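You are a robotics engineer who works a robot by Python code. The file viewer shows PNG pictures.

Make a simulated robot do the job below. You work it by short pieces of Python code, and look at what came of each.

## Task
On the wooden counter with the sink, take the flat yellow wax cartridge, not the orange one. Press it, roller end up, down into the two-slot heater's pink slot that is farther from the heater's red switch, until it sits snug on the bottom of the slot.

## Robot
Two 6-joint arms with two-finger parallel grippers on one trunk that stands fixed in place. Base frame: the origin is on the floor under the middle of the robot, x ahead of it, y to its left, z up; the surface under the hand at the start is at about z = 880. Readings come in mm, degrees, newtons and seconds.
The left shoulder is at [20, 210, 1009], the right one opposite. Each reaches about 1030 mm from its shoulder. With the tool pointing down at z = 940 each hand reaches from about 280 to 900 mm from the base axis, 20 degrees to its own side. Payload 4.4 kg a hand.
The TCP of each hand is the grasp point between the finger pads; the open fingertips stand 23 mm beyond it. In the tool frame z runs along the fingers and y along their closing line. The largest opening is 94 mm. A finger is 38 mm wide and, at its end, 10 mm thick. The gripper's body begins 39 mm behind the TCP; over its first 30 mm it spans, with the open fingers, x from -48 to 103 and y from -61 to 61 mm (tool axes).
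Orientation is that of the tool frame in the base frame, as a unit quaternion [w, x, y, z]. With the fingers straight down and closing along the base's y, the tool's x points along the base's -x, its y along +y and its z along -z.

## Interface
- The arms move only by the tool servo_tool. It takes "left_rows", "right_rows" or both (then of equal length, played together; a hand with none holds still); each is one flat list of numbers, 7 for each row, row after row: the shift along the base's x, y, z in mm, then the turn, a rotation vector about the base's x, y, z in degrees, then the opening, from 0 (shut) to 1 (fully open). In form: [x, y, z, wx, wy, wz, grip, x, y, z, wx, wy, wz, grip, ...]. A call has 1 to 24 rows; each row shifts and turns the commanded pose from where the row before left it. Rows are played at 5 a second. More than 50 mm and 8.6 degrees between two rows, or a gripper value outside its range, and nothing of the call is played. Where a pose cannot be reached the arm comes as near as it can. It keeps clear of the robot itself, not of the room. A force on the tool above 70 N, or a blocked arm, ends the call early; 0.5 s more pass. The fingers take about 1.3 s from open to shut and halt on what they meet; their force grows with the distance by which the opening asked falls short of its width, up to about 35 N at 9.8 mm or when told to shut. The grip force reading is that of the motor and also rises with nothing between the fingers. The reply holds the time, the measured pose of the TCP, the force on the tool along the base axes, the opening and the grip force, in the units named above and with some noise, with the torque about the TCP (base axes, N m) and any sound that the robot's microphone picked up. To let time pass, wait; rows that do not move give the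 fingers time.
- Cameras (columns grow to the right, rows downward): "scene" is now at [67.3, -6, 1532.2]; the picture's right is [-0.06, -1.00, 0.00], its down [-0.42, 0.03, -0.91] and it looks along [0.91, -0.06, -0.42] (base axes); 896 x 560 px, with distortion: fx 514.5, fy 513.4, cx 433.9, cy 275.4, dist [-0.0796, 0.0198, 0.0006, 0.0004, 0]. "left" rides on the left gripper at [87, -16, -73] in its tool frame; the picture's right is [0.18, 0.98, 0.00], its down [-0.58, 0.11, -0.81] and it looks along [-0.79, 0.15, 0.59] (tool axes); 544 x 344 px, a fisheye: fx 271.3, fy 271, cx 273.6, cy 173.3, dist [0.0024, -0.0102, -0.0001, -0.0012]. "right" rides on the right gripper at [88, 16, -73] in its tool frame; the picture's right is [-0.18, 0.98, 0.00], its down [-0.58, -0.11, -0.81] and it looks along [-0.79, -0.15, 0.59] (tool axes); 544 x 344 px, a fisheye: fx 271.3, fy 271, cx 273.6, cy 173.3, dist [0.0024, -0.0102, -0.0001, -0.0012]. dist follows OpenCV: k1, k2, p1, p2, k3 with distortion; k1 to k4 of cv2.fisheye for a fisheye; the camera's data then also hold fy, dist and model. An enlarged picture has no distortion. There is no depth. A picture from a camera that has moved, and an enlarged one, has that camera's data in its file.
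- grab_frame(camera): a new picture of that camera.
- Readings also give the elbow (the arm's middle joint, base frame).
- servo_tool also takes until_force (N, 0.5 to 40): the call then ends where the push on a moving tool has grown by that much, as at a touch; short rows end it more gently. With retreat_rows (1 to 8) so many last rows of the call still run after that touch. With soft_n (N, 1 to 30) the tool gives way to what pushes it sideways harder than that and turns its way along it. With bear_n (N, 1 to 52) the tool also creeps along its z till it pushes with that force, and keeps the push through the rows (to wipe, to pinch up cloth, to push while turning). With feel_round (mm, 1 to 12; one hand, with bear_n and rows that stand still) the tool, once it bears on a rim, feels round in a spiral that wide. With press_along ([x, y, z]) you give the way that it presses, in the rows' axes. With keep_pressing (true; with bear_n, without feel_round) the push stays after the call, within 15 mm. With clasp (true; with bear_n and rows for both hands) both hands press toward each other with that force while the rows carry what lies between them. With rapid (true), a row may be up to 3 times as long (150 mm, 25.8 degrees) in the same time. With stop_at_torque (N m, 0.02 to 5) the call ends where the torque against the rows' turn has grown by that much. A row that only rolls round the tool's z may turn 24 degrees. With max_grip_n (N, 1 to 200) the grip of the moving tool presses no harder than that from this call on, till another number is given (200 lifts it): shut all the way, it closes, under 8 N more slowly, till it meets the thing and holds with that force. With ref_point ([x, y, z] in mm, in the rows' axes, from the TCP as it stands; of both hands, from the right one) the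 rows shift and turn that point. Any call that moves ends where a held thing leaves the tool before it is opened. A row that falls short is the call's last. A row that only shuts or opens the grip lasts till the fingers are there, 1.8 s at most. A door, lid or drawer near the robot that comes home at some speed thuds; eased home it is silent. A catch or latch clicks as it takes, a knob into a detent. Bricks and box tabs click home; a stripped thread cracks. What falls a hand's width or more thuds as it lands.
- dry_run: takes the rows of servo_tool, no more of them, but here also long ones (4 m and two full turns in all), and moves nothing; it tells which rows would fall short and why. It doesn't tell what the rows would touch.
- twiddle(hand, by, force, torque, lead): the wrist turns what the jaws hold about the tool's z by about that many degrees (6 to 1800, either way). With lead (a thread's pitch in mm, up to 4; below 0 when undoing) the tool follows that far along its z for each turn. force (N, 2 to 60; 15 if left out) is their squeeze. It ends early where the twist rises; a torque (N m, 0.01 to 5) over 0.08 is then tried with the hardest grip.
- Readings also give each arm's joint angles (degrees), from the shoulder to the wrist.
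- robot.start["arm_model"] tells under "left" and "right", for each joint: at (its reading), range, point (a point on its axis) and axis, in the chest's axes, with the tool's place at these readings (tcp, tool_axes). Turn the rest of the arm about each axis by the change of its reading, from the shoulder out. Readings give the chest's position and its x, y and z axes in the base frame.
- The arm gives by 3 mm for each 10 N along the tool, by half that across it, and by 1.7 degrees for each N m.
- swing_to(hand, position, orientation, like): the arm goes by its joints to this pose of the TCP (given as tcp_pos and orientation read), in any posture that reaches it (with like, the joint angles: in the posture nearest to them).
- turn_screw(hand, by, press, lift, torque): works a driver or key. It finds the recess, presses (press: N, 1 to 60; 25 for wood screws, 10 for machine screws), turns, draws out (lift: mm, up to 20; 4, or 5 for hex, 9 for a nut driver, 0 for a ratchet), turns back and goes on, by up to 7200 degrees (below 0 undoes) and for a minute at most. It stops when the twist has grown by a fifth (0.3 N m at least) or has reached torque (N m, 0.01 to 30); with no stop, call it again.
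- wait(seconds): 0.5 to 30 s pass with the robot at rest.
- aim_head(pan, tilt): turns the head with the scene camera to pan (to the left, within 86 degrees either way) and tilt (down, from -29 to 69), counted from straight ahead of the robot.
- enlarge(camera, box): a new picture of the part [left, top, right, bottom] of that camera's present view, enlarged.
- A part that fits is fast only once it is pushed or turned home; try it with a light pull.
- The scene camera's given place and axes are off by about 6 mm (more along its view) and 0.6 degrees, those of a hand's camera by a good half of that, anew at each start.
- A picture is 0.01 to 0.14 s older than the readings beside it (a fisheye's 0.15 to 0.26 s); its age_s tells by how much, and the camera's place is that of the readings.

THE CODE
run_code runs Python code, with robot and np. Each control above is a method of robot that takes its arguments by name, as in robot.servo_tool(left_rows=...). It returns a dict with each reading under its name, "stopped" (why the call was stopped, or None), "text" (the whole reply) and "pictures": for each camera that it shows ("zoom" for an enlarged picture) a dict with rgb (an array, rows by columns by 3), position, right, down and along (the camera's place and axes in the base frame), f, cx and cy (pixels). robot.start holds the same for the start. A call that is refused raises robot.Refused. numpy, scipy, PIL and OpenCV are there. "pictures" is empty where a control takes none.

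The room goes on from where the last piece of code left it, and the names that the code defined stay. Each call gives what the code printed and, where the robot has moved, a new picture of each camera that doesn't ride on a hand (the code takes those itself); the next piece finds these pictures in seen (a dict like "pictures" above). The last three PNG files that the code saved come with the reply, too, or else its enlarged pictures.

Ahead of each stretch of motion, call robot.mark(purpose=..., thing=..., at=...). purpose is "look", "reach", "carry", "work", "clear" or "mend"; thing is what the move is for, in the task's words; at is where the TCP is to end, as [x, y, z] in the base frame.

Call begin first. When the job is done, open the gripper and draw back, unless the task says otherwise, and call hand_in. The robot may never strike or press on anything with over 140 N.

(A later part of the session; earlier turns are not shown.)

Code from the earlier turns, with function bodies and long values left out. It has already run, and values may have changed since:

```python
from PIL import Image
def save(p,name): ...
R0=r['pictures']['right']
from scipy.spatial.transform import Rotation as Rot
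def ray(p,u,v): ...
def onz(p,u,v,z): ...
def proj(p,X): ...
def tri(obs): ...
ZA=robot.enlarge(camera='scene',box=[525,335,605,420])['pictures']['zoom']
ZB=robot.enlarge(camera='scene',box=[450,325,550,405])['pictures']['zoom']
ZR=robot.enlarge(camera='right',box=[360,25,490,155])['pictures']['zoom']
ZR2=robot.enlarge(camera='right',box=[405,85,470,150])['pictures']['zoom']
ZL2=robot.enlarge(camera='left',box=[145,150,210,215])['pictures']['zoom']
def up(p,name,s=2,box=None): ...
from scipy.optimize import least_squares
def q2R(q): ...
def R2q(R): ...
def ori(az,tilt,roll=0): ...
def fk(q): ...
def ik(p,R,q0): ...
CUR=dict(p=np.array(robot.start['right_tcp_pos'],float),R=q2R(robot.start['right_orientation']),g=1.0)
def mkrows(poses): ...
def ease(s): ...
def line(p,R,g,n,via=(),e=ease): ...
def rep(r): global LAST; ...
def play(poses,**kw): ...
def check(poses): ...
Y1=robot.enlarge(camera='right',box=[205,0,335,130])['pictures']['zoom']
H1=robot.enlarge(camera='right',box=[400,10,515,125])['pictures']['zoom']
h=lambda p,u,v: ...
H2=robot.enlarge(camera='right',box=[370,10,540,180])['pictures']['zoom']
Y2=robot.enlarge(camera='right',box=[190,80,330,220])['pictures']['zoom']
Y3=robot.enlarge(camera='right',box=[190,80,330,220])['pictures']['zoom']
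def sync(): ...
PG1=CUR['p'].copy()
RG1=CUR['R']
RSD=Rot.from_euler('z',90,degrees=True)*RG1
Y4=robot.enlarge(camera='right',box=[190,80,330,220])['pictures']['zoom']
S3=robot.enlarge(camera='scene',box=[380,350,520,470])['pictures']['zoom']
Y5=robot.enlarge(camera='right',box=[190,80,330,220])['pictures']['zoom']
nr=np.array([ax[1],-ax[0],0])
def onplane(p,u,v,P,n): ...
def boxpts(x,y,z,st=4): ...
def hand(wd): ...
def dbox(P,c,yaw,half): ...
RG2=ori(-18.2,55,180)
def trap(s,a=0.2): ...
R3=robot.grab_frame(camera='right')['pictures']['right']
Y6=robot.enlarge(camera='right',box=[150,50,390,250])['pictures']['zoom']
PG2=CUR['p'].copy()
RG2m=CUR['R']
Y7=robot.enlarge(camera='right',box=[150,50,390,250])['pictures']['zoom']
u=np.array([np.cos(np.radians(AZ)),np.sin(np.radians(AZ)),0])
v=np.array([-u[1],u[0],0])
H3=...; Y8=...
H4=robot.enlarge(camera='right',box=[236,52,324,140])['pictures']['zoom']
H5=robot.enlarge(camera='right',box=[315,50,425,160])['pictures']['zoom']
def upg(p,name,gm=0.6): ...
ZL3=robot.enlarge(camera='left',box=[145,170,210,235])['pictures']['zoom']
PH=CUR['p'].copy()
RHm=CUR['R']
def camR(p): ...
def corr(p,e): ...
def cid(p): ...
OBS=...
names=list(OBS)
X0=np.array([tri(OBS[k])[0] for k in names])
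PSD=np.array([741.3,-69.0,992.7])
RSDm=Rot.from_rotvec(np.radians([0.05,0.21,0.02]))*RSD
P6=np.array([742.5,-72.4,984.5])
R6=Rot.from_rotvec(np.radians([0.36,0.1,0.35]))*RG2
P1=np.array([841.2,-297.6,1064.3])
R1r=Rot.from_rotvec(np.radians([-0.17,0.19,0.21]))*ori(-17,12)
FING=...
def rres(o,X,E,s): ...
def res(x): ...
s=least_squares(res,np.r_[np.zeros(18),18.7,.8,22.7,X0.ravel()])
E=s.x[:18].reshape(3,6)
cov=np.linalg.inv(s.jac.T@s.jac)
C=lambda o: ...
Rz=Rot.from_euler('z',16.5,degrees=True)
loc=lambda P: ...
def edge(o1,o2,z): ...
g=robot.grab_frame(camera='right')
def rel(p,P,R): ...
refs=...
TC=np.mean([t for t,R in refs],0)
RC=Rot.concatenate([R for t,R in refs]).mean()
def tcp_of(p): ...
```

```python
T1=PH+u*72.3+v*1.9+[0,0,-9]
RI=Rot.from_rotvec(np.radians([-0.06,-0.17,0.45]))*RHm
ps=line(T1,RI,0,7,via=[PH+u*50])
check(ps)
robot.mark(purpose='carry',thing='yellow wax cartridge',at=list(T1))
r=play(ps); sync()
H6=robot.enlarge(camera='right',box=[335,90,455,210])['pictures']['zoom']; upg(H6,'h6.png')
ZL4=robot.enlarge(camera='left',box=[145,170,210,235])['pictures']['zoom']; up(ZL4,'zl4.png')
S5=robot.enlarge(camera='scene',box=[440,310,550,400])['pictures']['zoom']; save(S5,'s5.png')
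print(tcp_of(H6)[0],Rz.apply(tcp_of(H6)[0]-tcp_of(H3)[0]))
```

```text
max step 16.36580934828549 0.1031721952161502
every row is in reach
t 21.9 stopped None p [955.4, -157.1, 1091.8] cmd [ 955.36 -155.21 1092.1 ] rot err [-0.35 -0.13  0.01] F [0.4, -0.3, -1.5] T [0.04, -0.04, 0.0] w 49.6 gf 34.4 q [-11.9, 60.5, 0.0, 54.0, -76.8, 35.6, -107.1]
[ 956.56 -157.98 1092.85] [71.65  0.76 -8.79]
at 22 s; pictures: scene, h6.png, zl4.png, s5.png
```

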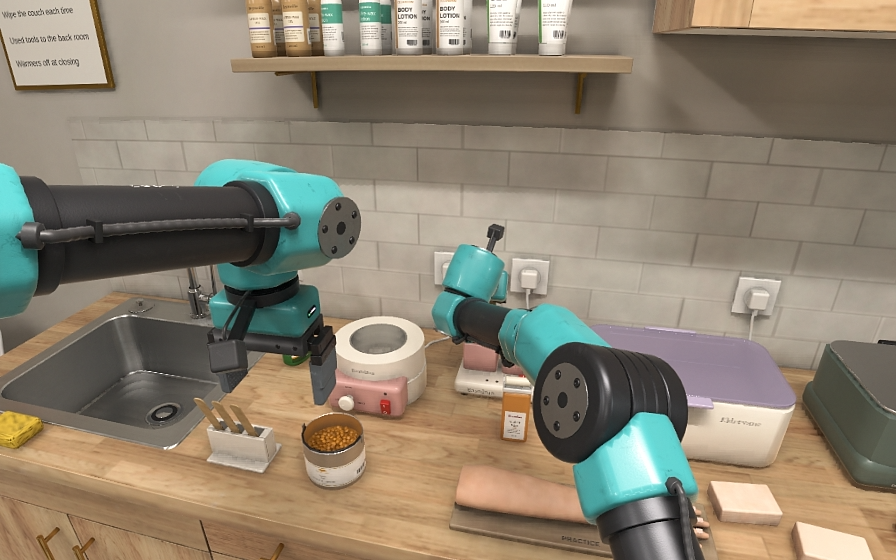

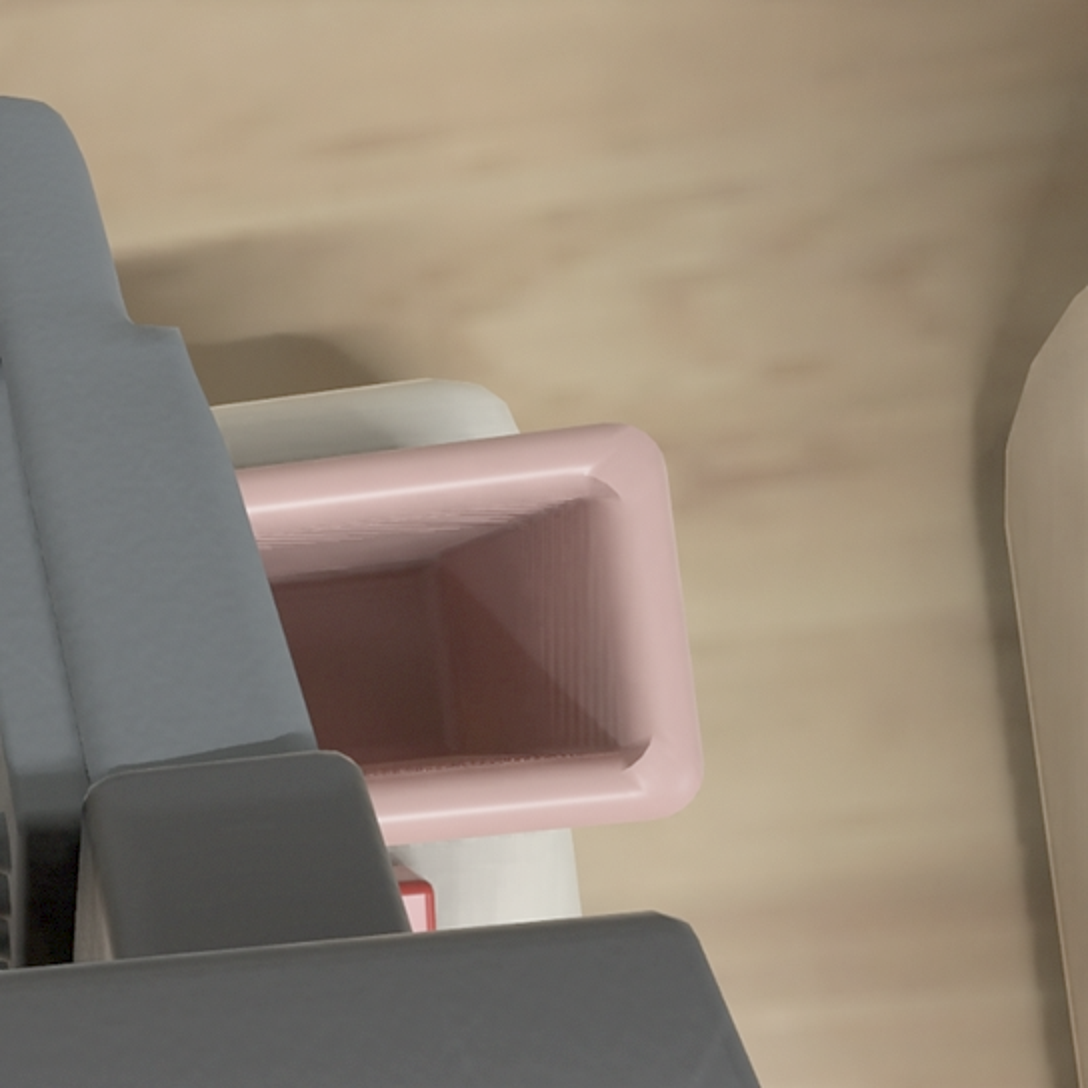

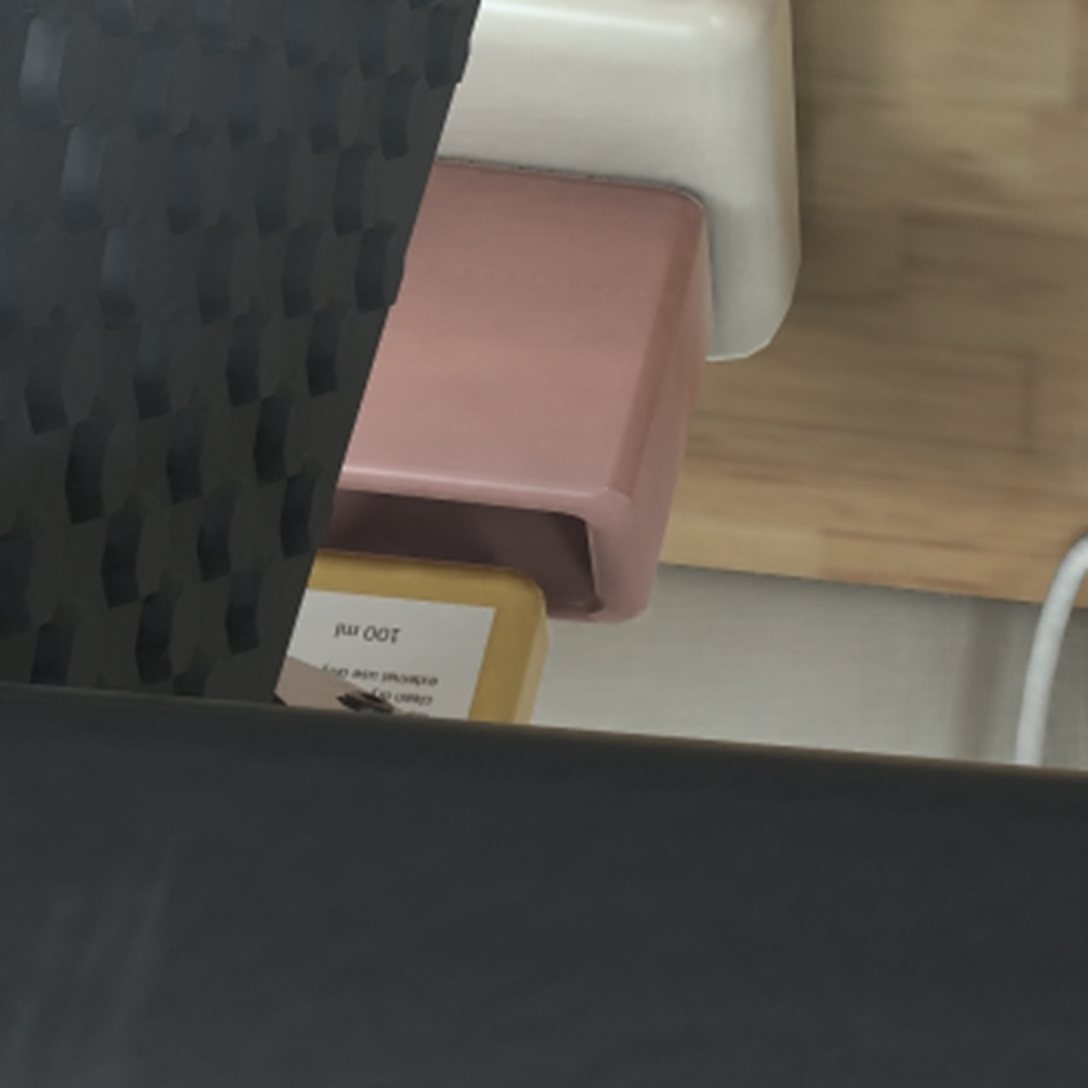

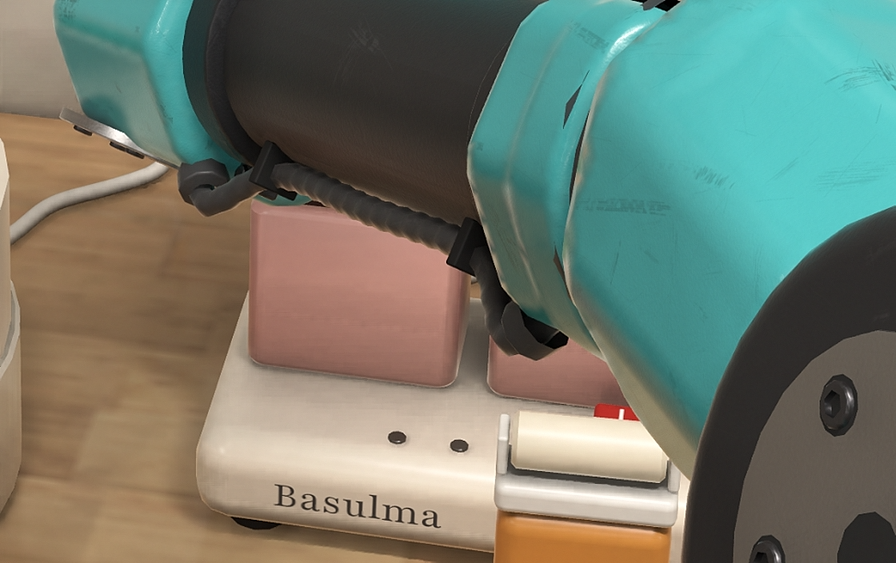

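```python
z=977.5
print('H6 back',edge(h(H6,240,469),h(H6,610,424),z))
print('H6 front',edge(h(H6,390,845),h(H6,660,818),z))
print('H6 inner front',edge(h(H6,370,779),h(H6,620,753),z))
print('H6 right',edge(h(H6,667,470),h(H6,704,770),z))
print('H5 right',edge(h(H5,778,180),h(H5,819,490),z))
print('floor corner',tri([C(h(H6,440,556)),C(h(H5,553,417))]),loc(tri([C(h(H6,440,556)),C(h(H5,553,417))])[0]))
print('floor inner corner',tri([C(h(H6,426,570)),C(h(H5,541,430))]),loc(tri([C(h(H6,426,570)),C(h(H5,541,430))])[0]))
# cartridge model in the (corrected) camera frame, from the time it stood on the counter
c7=corr(Y7,E[0]); c3=corr(H3,E[0])
top=PH+Rz.inv().apply([1.25,-0.5,22.4])
topc=camR(c3).T@(top-c3['position']); downc=camR(c7).T@np.array([0,0,-1.]); widec=camR(c7).T@np.array([np.cos(np.radians(72.2)),np.sin(np.radians(72.2)),0])
def cart(p):
    c=corr(p,E[0]); M=camR(c); t=c['position']+M@topc; d=M@downc; w=M@widec
    return t,t+126*d,w
for p in (H3,H6):
    t,b,w=cart(p); print('top',loc(t),'bottom',loc(b),np.degrees(np.arctan2(w[1],w[0]))-90)
for p,hp,uv in ((ZL3,H3,(435,424)),(ZL4,H6,(496,607))):
    t,b,w=cart(hp); X=onplane(*C(h(p,*uv)),b-12*u,u); print('label corner rel bottom',Rz.apply(X-b))
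for l in ([-10.3,29.2,979],[-18.2,37.6,977]):
    print(proj(corr(ZL4,E[2]),Rz.inv().apply(l)+[951,-157,0])*2)
```

```text
H6 back (array([ 26.66, -66.73, 977.5 ]), array([  26.59, -108.07,  977.5 ]), np.float64(-0.1))
H6 front (array([-19.51, -78.66, 977.5 ]), array([ -19.29, -108.3 ,  977.5 ]), np.float64(0.42))
H6 inner front (array([-11.58, -77.3 , 977.5 ]), array([ -11.41, -104.88,  977.5 ]), np.float64(0.35))
H6 right (array([  20.49, -113.55,  977.5 ]), array([ -14.29, -113.58,  977.5 ]), np.float64(0.05))
H5 right (array([  22.09, -112.8 ,  977.5 ]), array([ -11.67, -112.96,  977.5 ]), np.float64(0.27))
floor corner (array([ 938.72, -261.03,  925.11]), [np.float64(0.8150766936863686), np.float64(0.8150766936864314)]) [  17.77 -103.24  925.11]
floor inner corner (array([ 937.58, -258.4 ,  926.12]), [np.float64(0.6050150064136041), np.float64(0.6050150064136948)]) [  15.94 -101.04  926.12]
top [ -67.38    0.55 1123.5 ] bottom [-67.92   0.54 997.5 ] -16.650385229467332
top [   4.1     1.4  1114.69] bottom [  4.54   0.82 988.69] -16.185395582845217
label corner rel bottom [-12.    16.79   8.61]
label corner rel bottom [-12.    17.05   8.18]
[[592.64 508.53]]
[[646.24 479.52]]
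at 22 s; pictures: none, as the robot has not moved
```

```python
P0=CUR['p'].copy(); R_=CUR['R']
Rt=Rot.from_rotvec(np.radians([0.2,0.05,0]))*R_
ps=[(P0-0.7*u+0.8*v+[0,0,-4.5*(i+1)],Rt,0.) for i in range(16)]
check(ps)
robot.mark(purpose='work',thing='yellow wax cartridge into the pink slot farther from the red switch',at=[955,-156,1025])
r=play(ps,until_force=8); sync()
H7=robot.enlarge(camera='right',box=[335,90,455,210])['pictures']['zoom']
R5=robot.grab_frame(camera='right')['pictures']['right']; up(R5,'r5.png')
ZL5=robot.enlarge(camera='left',box=[145,170,210,235])['pictures']['zoom']; up(ZL5,'zl5.png')
t,b,w=cart(H7); print(loc(t),loc(b))
```

```text
max step 4.623851208678759 0.20615528128087862
every row is in reach
t 25.7 stopped stopped in row 16 (right hand): the force on the tool changed by as much as was asked; the commanded pose now lies on the row's line, as far along as the tool got p [954.4, -154.4, 1029.0] cmd [ 954.96 -156.13 1019.8 ] rot err [ 0.21 -0.11 -0.04] F [0.0, 1.2, -0.1] T [0.02, 0.04, -0.01] w 49.6 gf 34.7 q [-9.5, 62.0, 0.0, 59.9, -88.1, 32.3, -94.3]
[   2.53    2.99 1051.74] [  2.53   3.02 925.74]
at 26 s; pictures: scene, r5.png, zl5.png
```

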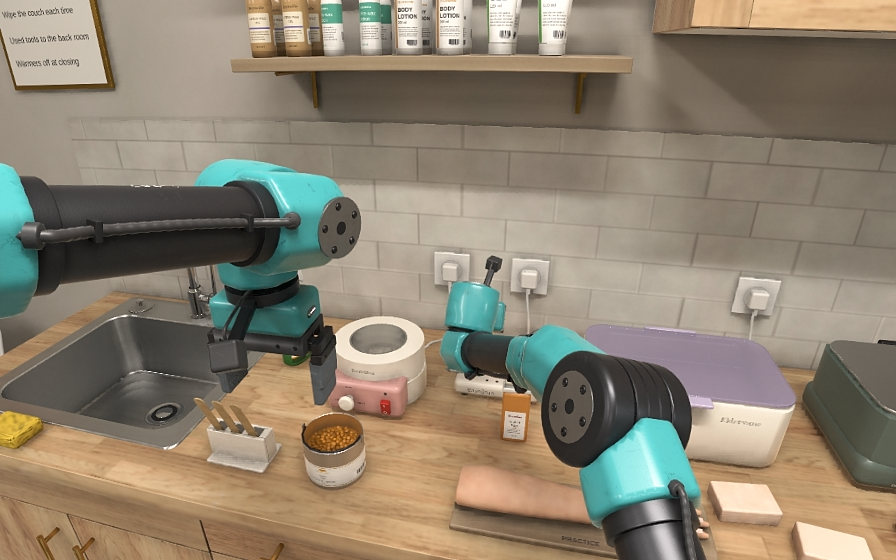

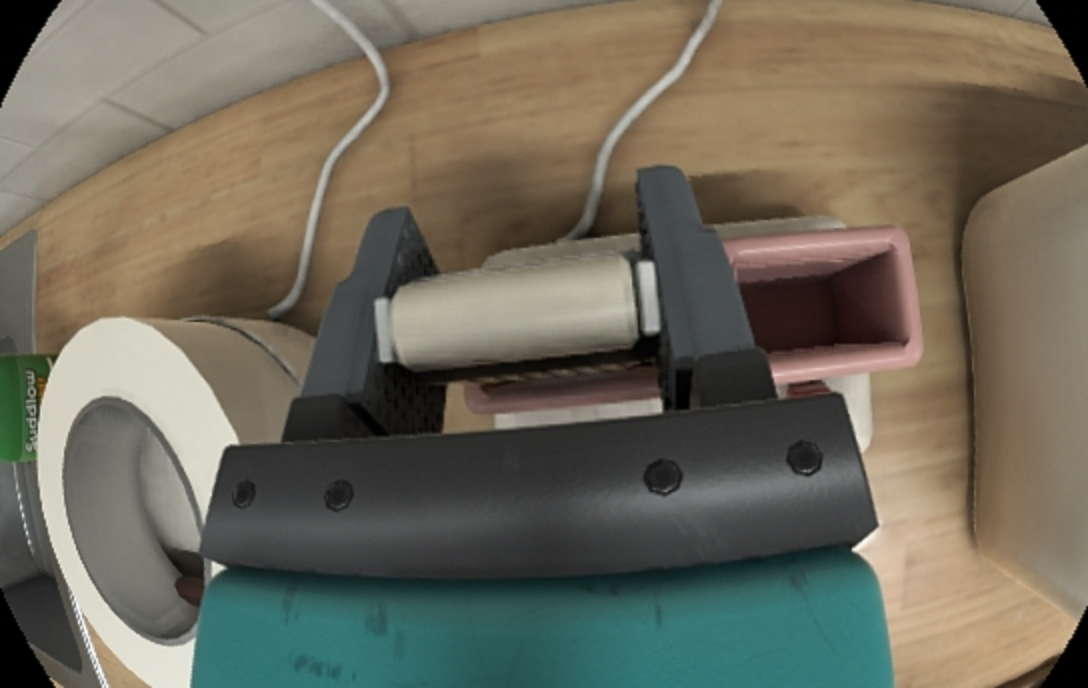

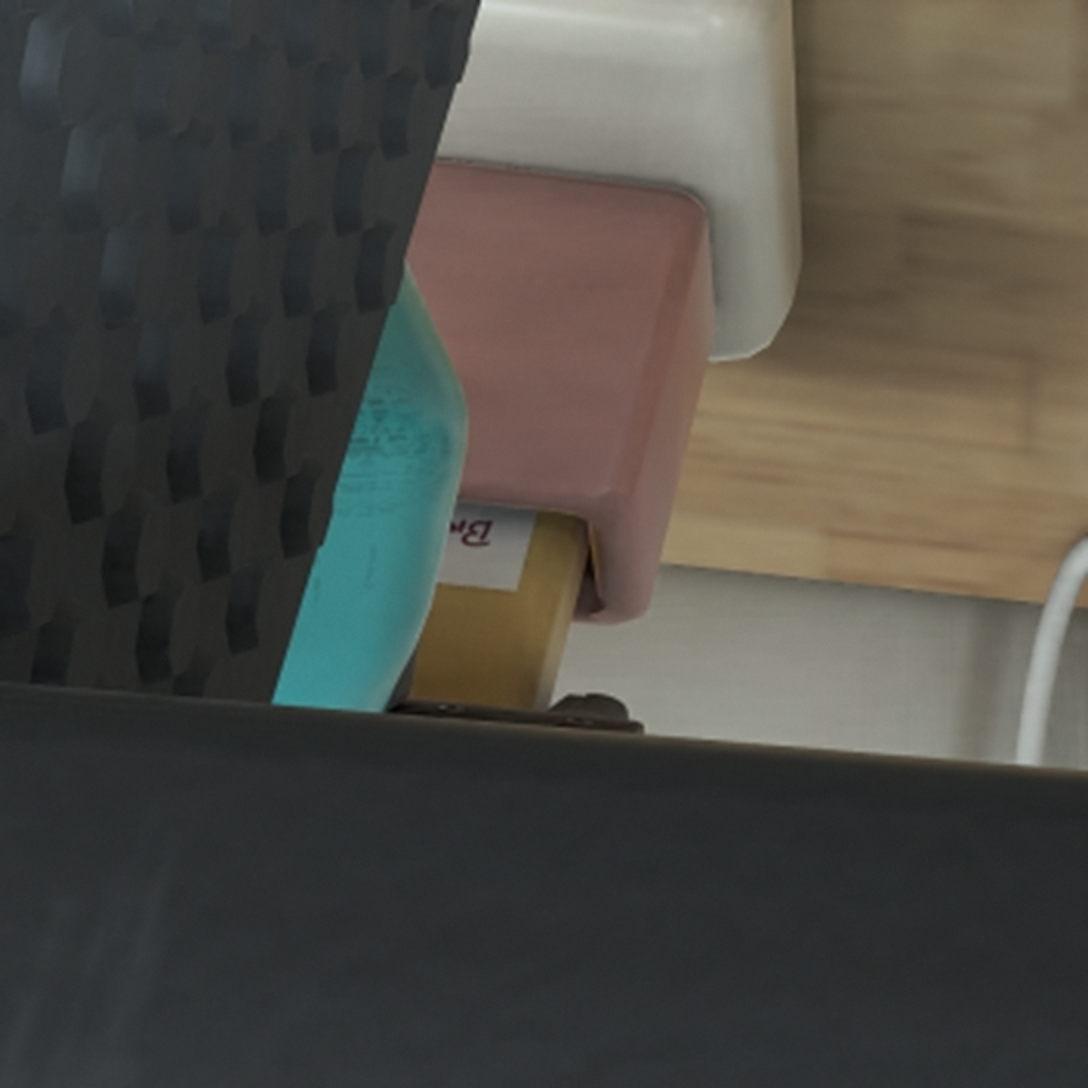

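```python
print(LAST['text'][-300:])
P0=CUR['p'].copy(); R_=CUR['R']
ps=[(P0+[0,0,-1.5*(i+1)],R_,0.) for i in range(9)]
r=play(ps,until_force=24); sync()
print(r['text'][-300:])
H8=robot.enlarge(camera='right',box=[350,90,475,215])['pictures']['zoom']; upg(H8,'h8.png',0.5)
Y9=robot.enlarge(camera='right',box=[150,50,390,250])['pictures']['zoom']
Image.fromarray(np.hstack([Y8['rgb'],Y9['rgb']])).save('y89.png')
ZL6=robot.enlarge(camera='left',box=[145,170,210,235])['pictures']['zoom']; up(ZL6,'zl6.png')
t,b,w=cart(H8); print(loc(t),loc(b))
```

```text
0, -70.0]
chest position: [0.5, 0.3, 1007.6]
chest axes: [[1.0, 0.0, 0.0], [0.0, 1.0, 0.0], [0.0, 0.0, 1.0]]
head pan, tilt: [-3.5, 24.7]
stopped in row 16 (right hand): the force on the tool changed by as much as was asked; the commanded pose now lies on the row's line, as far along as the tool got
t 28.3 stopped stopped in row 9 (right hand): the force on the tool changed by as much as was asked; the commanded pose now lies on the row's line, as far along as the tool got p [954.3, -154.8, 1029.6] cmd [ 954.4 -154.4 1015.5] rot err [-0.12 -0.14 -0.06] F [0.3, -0.7, 1.3] T [-0.02, 0.07, -0.02] w 49.6 gf 34.7 q [-9.4, 61.7, 0.0, 60.7, -89.7, 32.2, -92.8]
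.0, -70.0]
chest position: [0.5, 0.3, 1007.6]
chest axes: [[1.0, 0.0, 0.0], [0.0, 1.0, 0.0], [0.0, 0.0, 1.0]]
head pan, tilt: [-3.5, 24.7]
stopped in row 9 (right hand): the force on the tool changed by as much as was asked; the commanded pose now lies on the row's line, as far along as the tool got
[   0.54    2.48 1050.82] [  1.46   2.58 924.82]
at 28 s; pictures: scene, h8.png, y89.png, zl6.png
```

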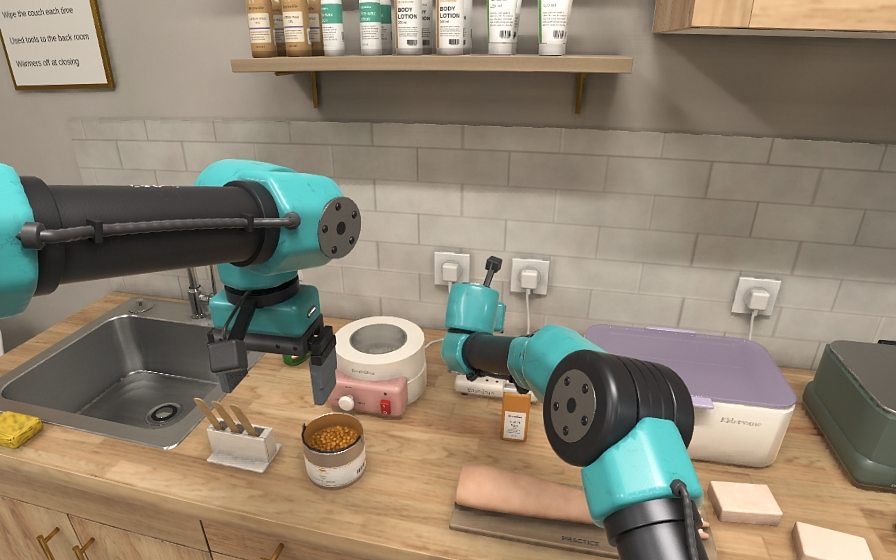

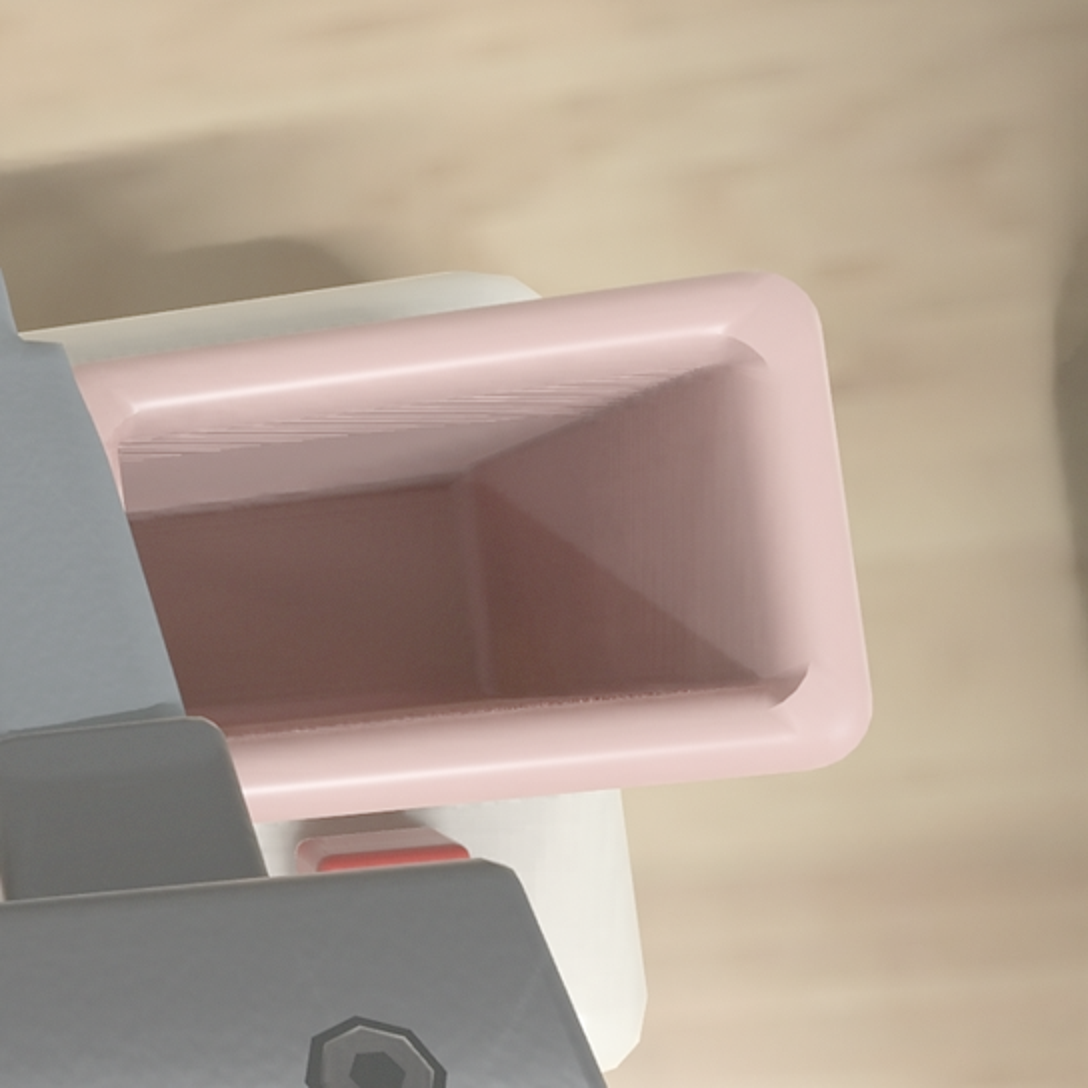

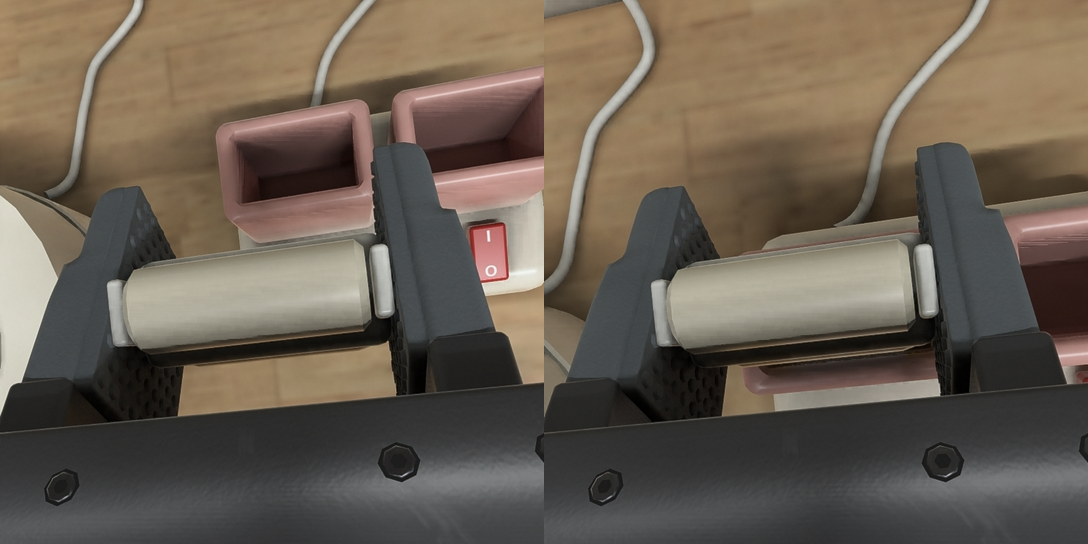

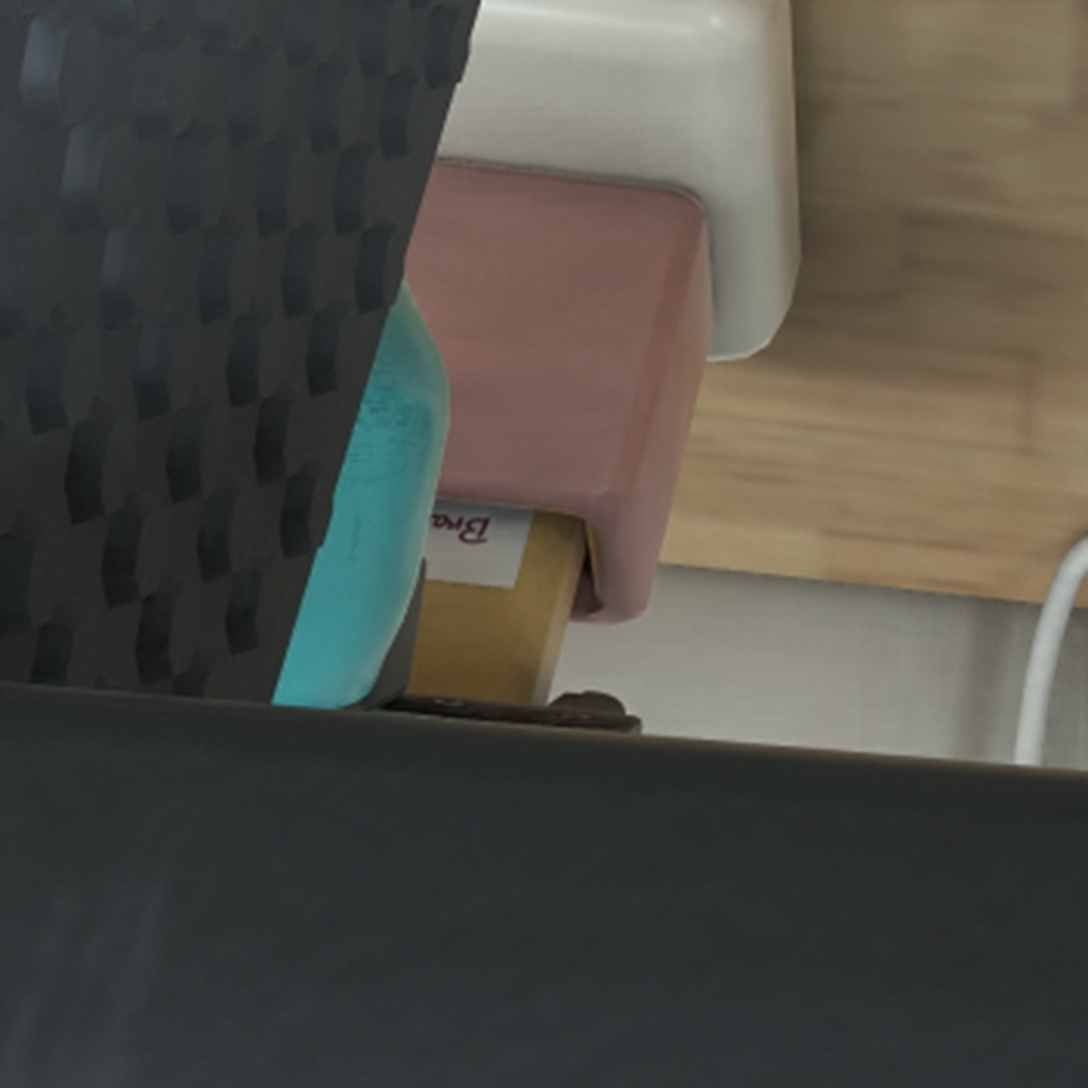

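```python
for z in (976,977.5,979):
    print(z,'H8 back',edge(h(H8,80,366),h(H8,745,271),z)); print('   front',edge(h(H8,260,822),h(H8,810,768),z)); print('   right',edge(h(H8,822,325),h(H8,873,705),z))
for z in (915,920,925):
    print(z,'floor right',edge(h(H8,470,475),h(H8,496,690),z),'floor back',edge(h(H8,130,514),h(H8,465,470),z))
    print('    H6',edge(h(H6,440,560),h(H6,460,750),z),'H5',edge(h(H5,553,420),h(H5,566,508),z))
X,e=tri([C(h(H6,440,556)),C(h(H5,553,417)),C(h(H8,470,466))]); print('floor corner',loc(X),e)
X,e=tri([C(h(H6,622,499)),C(h(H5,726,207)),C(h(H8,767,364))]); print('rim corner',loc(X),e)
X,e=tri([C(h(H6,650,741)),C(h(H5,762,463)),C(h(H8,808,665))]); print('rim corner2',loc(X),e)
# label heights from the scene picture taken when it stood on the counter
for nm,uv in [('labTL',(391,354)),('labBL',(392,481)),('bottom',(393,495)),('labTR',(489,370)),('labBR',(486,498)),('bottom',(486,511))]:
    print(nm,onplane(*C((S3,*uv)),PSD-nr*12,nr))
t,b,w=cart(H8)
print('label top now',onplane(*C(h(ZL6,515,587)),(t+b)/2-12*u,u))
t6,b6,_=cart(H6)
print('hover label bottom',onplane(*C(h(ZL4,496,607)),b6-12*u,u),'hover foot',onplane(*C(h(ZL4,500,566)),b6-11*u,u),b6)
F0=Rz.inv().apply([-18.5,0,0])+[951,-157,0]
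print('sleeve foot',onplane(*C(h(ZL6,600,178)),F0,u),'rim',onplane(*C(h(ZL6,520,507)),F0+7*u,u))
```

```text
976 H8 back (array([ 25.05, -49.51, 976.  ]), array([  25.48, -109.1 ,  976.  ]), np.float64(0.41))
   front (array([-21.03, -61.07, 976.  ]), array([ -20.76, -109.03,  976.  ]), np.float64(0.33))
   right (array([  19.57, -114.85,  976.  ]), array([ -15.59, -114.85,  976.  ]), np.float64(-0.0))
977.5 H8 back (array([ 24.75, -49.21, 977.5 ]), array([  25.17, -108.27,  977.5 ]), np.float64(0.41))
   front (array([-20.92, -60.68, 977.5 ]), array([ -20.65, -108.19,  977.5 ]), np.float64(0.33))
   right (array([  19.31, -113.96,  977.5 ]), array([ -15.52, -113.96,  977.5 ]), np.float64(-0.0))
979 H8 back (array([ 24.44, -48.92, 979.  ]), array([  24.86, -107.43,  979.  ]), np.float64(0.41))
   front (array([-20.81, -60.28, 979.  ]), array([ -20.54, -107.35,  979.  ]), np.float64(0.33))
   right (array([  19.05, -113.07,  979.  ]), array([ -15.46, -113.07,  979.  ]), np.float64(-0.0))
915 floor right (array([  16.59, -108.06,  915.  ]), array([ -11.48, -107.93,  915.  ]), np.float64(-0.26)) floor back (array([ 16.9 , -65.62, 915.  ]), array([  17.31, -107.53,  915.  ]), np.float64(0.57))
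    H6 (array([  18.07, -107.14,  915.  ]), array([ -10.46, -106.8 ,  915.  ]), np.float64(-0.69)) H5 (array([  20.49, -105.27,  915.  ]), array([   8.15, -105.54,  915.  ]), np.float64(1.26))
920 floor right (array([  16.03, -106.04,  920.  ]), array([ -11.42, -105.92,  920.  ]), np.float64(-0.26)) floor back (array([ 16.33, -64.55, 920.  ]), array([  16.74, -105.53,  920.  ]), np.float64(0.57))
    H6 (array([  17.68, -105.6 ,  920.  ]), array([ -10.36, -105.27,  920.  ]), np.float64(-0.69)) H5 (array([  18.88, -103.82,  920.  ]), array([   6.75, -104.09,  920.  ]), np.float64(1.26))
925 floor right (array([  15.47, -104.03,  925.  ]), array([ -11.36, -103.91,  925.  ]), np.float64(-0.26)) floor back (array([ 15.76, -63.48, 925.  ]), array([  16.16, -103.53,  925.  ]), np.float64(0.57))
    H6 (array([  17.28, -104.06,  925.  ]), array([ -10.27, -103.73,  925.  ]), np.float64(-0.69)) H5 (array([  17.27, -102.38,  925.  ]), array([   5.34, -102.64,  925.  ]), np.float64(1.26))
floor corner [  16.83 -102.49  928.22] [np.float64(0.9681535958707086), np.float64(0.965111749769649), np.float64(0.7276168190835598)]
rim corner [  16.01 -103.99  987.09] [np.float64(0.942517317309328), np.float64(0.38107874413547954), np.float64(1.0923960350590762)]
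rim corner2 [ -10.61 -104.29  986.61] [np.float64(0.5439643047740007), np.float64(0.14201364157199384), np.float64(0.6408537045855305)]
labTL [734.49 -51.3  951.48]
labBL [734.34 -51.73 891.66]
bottom [734.22 -52.11 884.93]
labTR [723.2  -85.63 952.06]
labBR [723.2  -85.63 892.02]
bottom [723.17 -85.74 885.76]
label top now [ 946.31 -134.1   994.86]
hover label bottom [ 948.93 -137.75  996.88] hover foot [ 949.54 -139.21  989.02] [ 955.59 -157.5   988.69]
sleeve foot [ 938.52 -133.99  920.54] rim [ 945.17 -136.18  980.76]
at 28 s; pictures: none, as the robot has not moved
```

```python
P0=CUR['p'].copy(); R_=CUR['R']
robot.mark(purpose='work',thing='yellow wax cartridge: light pull to check the fit',at=list(P0))
ps=[(P0+[0,0,0.4*(i+1)],R_,0.) for i in range(10)]; ps+= [ps[-1]]*3
r=play(ps,until_force=5); sync()
print(r.get('right_mean force'),r['text'][-200:])
H9=robot.enlarge(camera='right',box=[350,90,475,215])['pictures']['zoom']
ZL7=robot.enlarge(camera='left',box=[145,170,210,235])['pictures']['zoom']; up(ZL7,'zl7.png')
t,b,w=cart(H9); print(loc(t),loc(b))
```

```text
t 31.0 stopped None p [954.8, -154.7, 1032.0] cmd [ 954.3 -154.8 1033.6] rot err [0.04 0.25 0.  ] F [0.5, -0.7, -2.2] T [-0.01, 0.0, -0.02] w 49.6 gf 34.5 q [-9.7, 62.0, 0.0, 59.3, -86.9, 32.6, -95.6]
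[-0.21, -0.17, -0.97]  1205.3]
right joints allow a turn about the tool's z of: [260.0, -70.0]
chest position: [0.5, 0.3, 1007.6]
chest axes: [[1.0, 0.0, 0.0], [0.0, 1.0, 0.0], [0.0, 0.0, 1.0]]
head pan, tilt: [-3.5, 24.7]
[   2.4     2.37 1056.2 ] [  2.18   2.23 930.21]
at 31 s; pictures: scene, zl7.png
```

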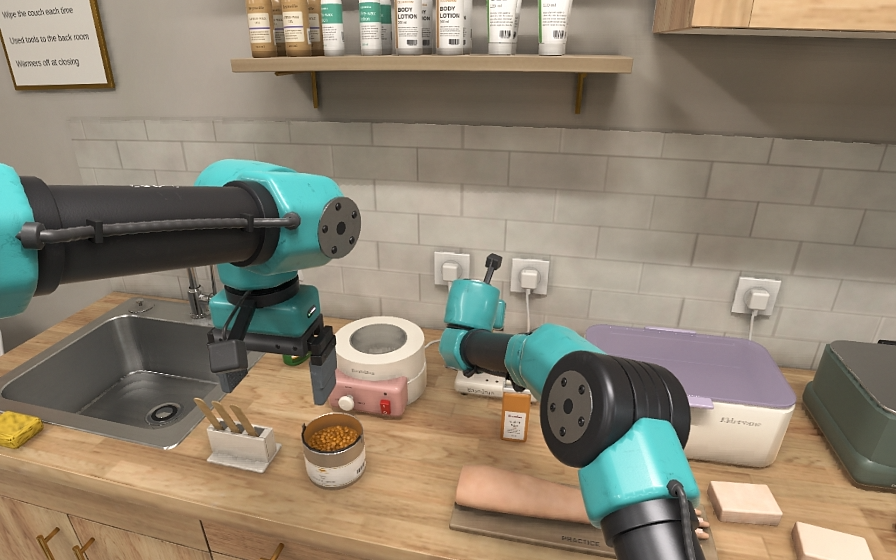

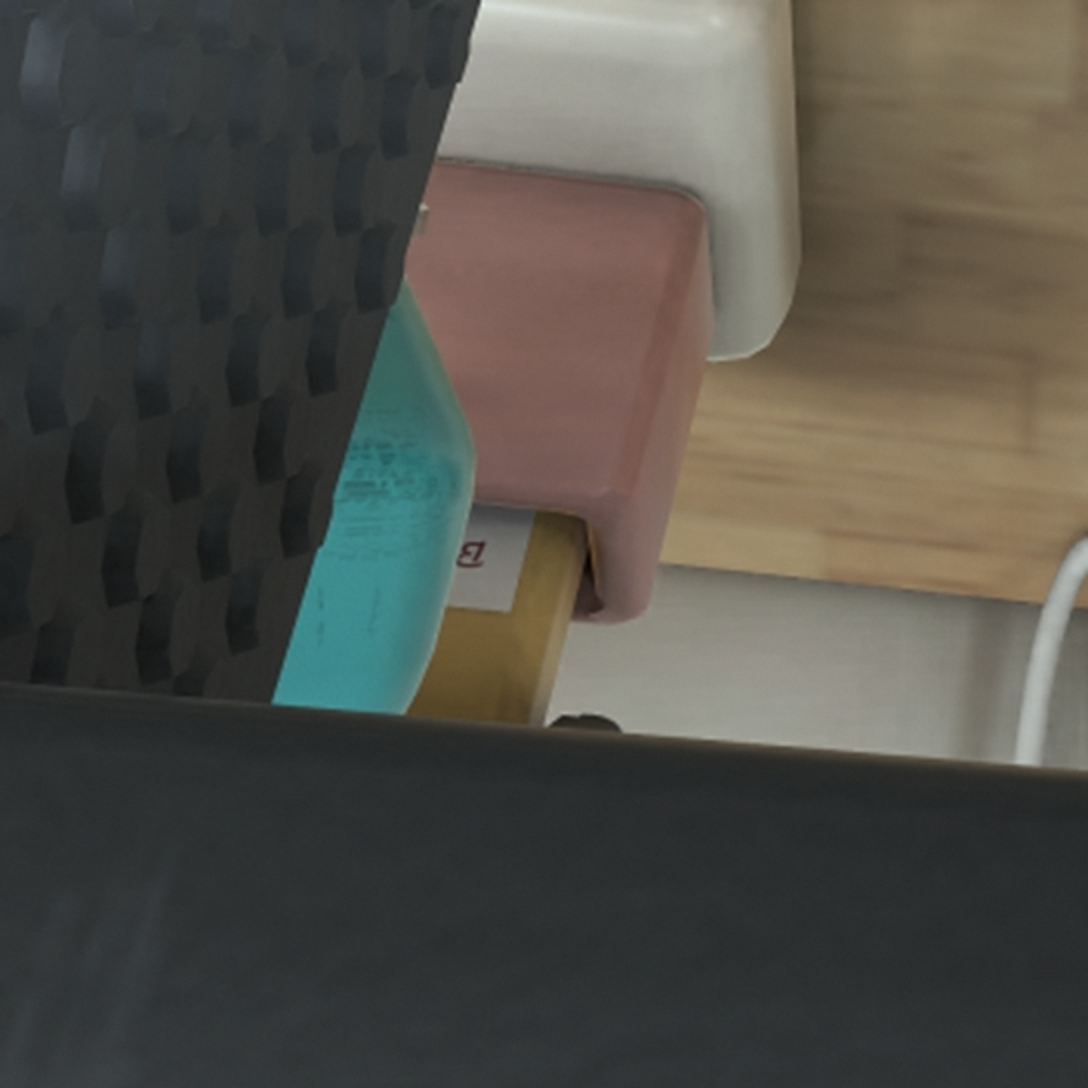

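```python
def avg(cam,box,n=6):
    P=[robot.enlarge(camera=cam,box=box)['pictures']['zoom'] for _ in range(n)]
    q=dict(P[0]); q['f32']=np.mean([p['rgb'].astype(float) for p in P],0); q['rgb']=q['f32'].round().astype(np.uint8); return q
HA=avg('right',[372,115,452,195])
a=HA['f32']; lo,hi=np.percentile(a[150:380,20:330],[1,99]); 
Image.fromarray((255*np.clip((a-lo*.8)/(hi-lo*.8),0,1)**0.7).astype(np.uint8)).resize((1088,1088),Image.BICUBIC).save('ha.png')
HB=avg('right',[220,140,340,230]); upg(HB,'hb.png',0.5)
Image.fromarray(np.hstack([H8['rgb'],H9['rgb']])).save('h89.png')
```

```text
at 31 s; pictures: ha.png, hb.png, h89.png
```

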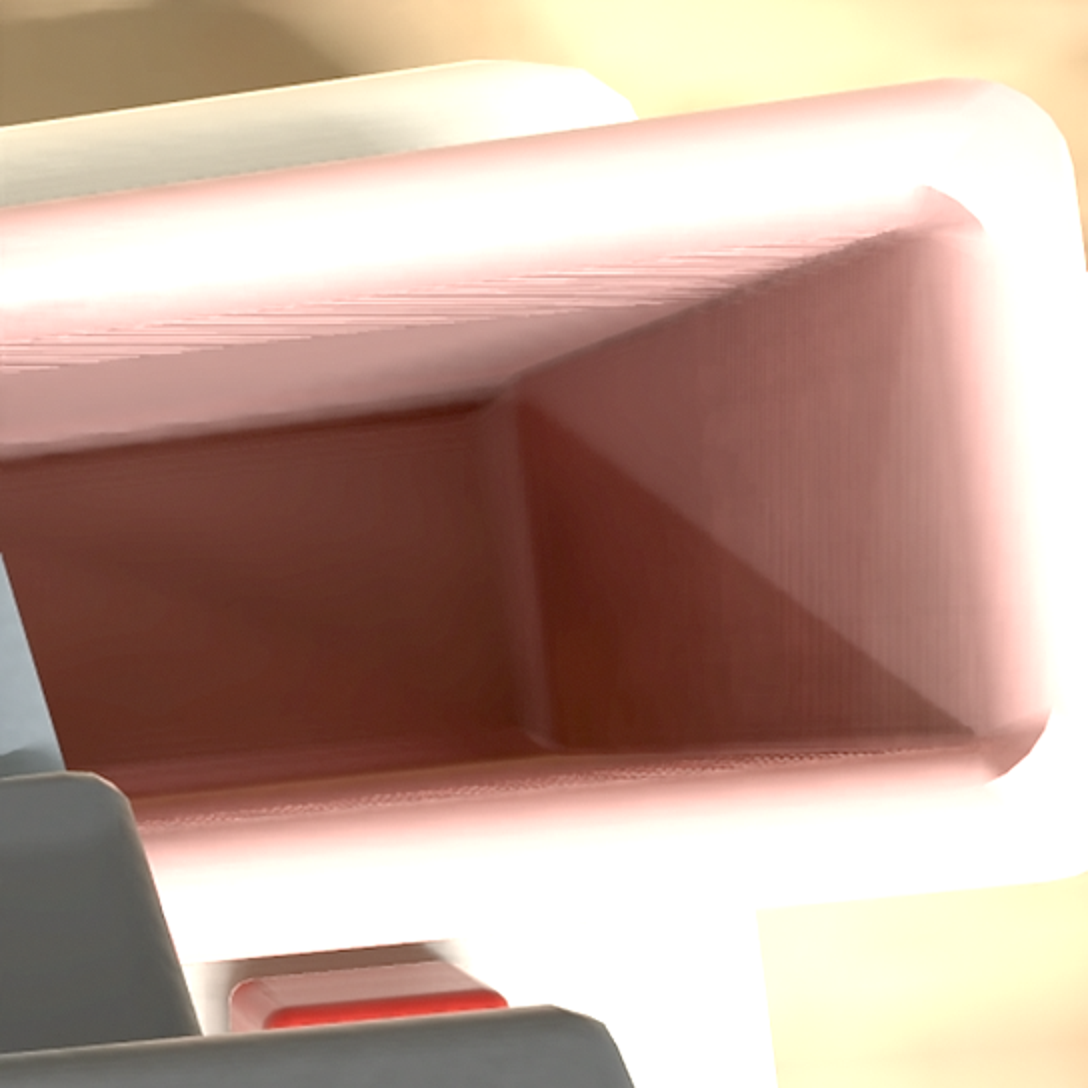

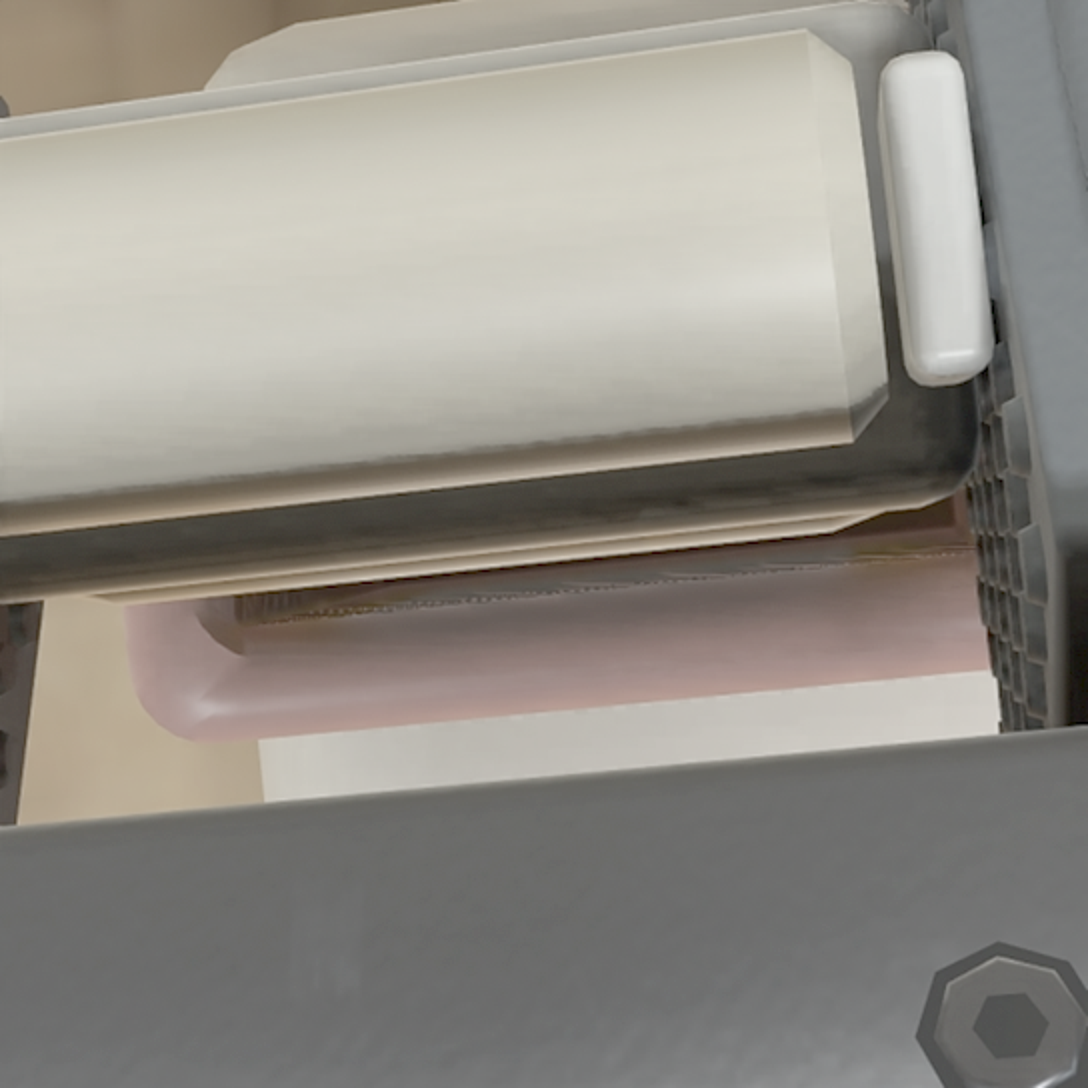

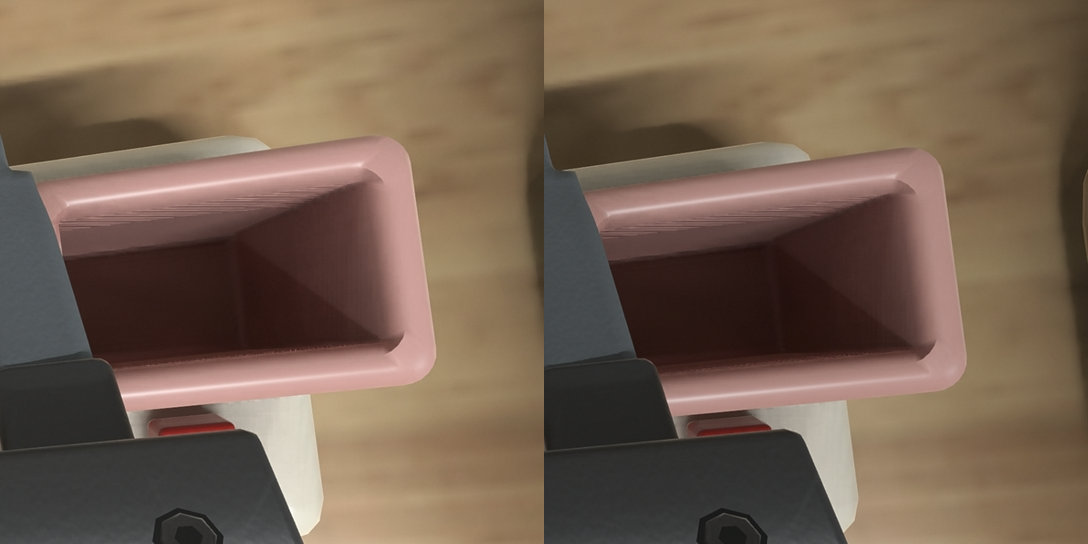

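```python
print([k for k in LAST if not k.startswith('left')])
HA=avg('right',[372,115,452,195],12); a=HA['f32']
def crop(box,s=8):
    c=a[box[1]:box[3],box[0]:box[2]]; lo,hi=np.percentile(c,[0.5,99.5],axis=(0,1))
    return np.array(Image.fromarray((255*np.clip((c-lo)/(hi-lo),0,1)**0.7).astype(np.uint8)).resize(((box[2]-box[0])*s,(box[3]-box[1])*s),Image.BICUBIC))
Image.fromarray(np.vstack([np.hstack([crop((220,165,290,235)),crop((430,80,500,150))]),np.hstack([crop((235,330,305,400)),crop((465,335,535,405))])])).save('cr.png')
for uv in [(925,187),(983,228),(1052,710),(992,782)]: print(uv,loc(onz(*C(h(HA,*uv)),981)))
print(edge(h(HA,0,207),h(HA,940,79),977.5),edge(h(HA,190,963),h(HA,1040,882),977.5))
for z in (919,922,925,928): print(z,[loc(onz(*C(h(HA,*uv)),z)) for uv in [(520,378),(478,410),(553,745),(520,728)]])
print(loc(corr(HA,E[0])['position']))
```

```text
['stopped', 'text', 't', 'right_tcp_pos', 'right_orientation', 'right_ft_force', 'right_mean force', 'right_torque', 'right_grip_width', 'right_finger_force', 'right_joint angles', 'right_elbow', "right joints allow a turn about the tool's z of", 'chest position', 'chest axes', 'head pan, tilt', 'pictures']
(925, 187) [  18.89 -105.51  981.  ]
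(983, 228) [  16.17 -108.19  981.  ]
(1052, 710) [ -11.2 -108.6  981. ]
(992, 782) [ -14.89 -105.12  981.  ]
(array([ 25.37, -56.7 , 977.5 ]), array([  25.51, -108.86,  977.5 ]), np.float64(0.16)) (array([-21.22, -62.5 , 977.5 ]), array([ -21.03, -108.81,  977.5 ]), np.float64(0.24))
919 [array([  17.26, -108.01,  919.  ]), array([  15.12, -104.65,  919.  ]), array([ -11.96, -107.17,  919.  ]), array([ -10.36, -104.91,  919.  ])]
922 [array([  16.95, -106.81,  922.  ]), array([  14.84, -103.49,  922.  ]), array([ -11.88, -105.98,  922.  ]), array([ -10.3 , -103.75,  922.  ])]
925 [array([  16.64, -105.61,  925.  ]), array([  14.57, -102.33,  925.  ]), array([ -11.8 , -104.79,  925.  ]), array([ -10.24, -102.59,  925.  ])]
928 [array([  16.33, -104.41,  928.  ]), array([  14.29, -101.18,  928.  ]), array([ -11.72, -103.6 ,  928.  ]), array([ -10.19, -101.43,  928.  ])]
[  -6.03  -17.16 1146.13]
at 31 s; pictures: cr.png
```

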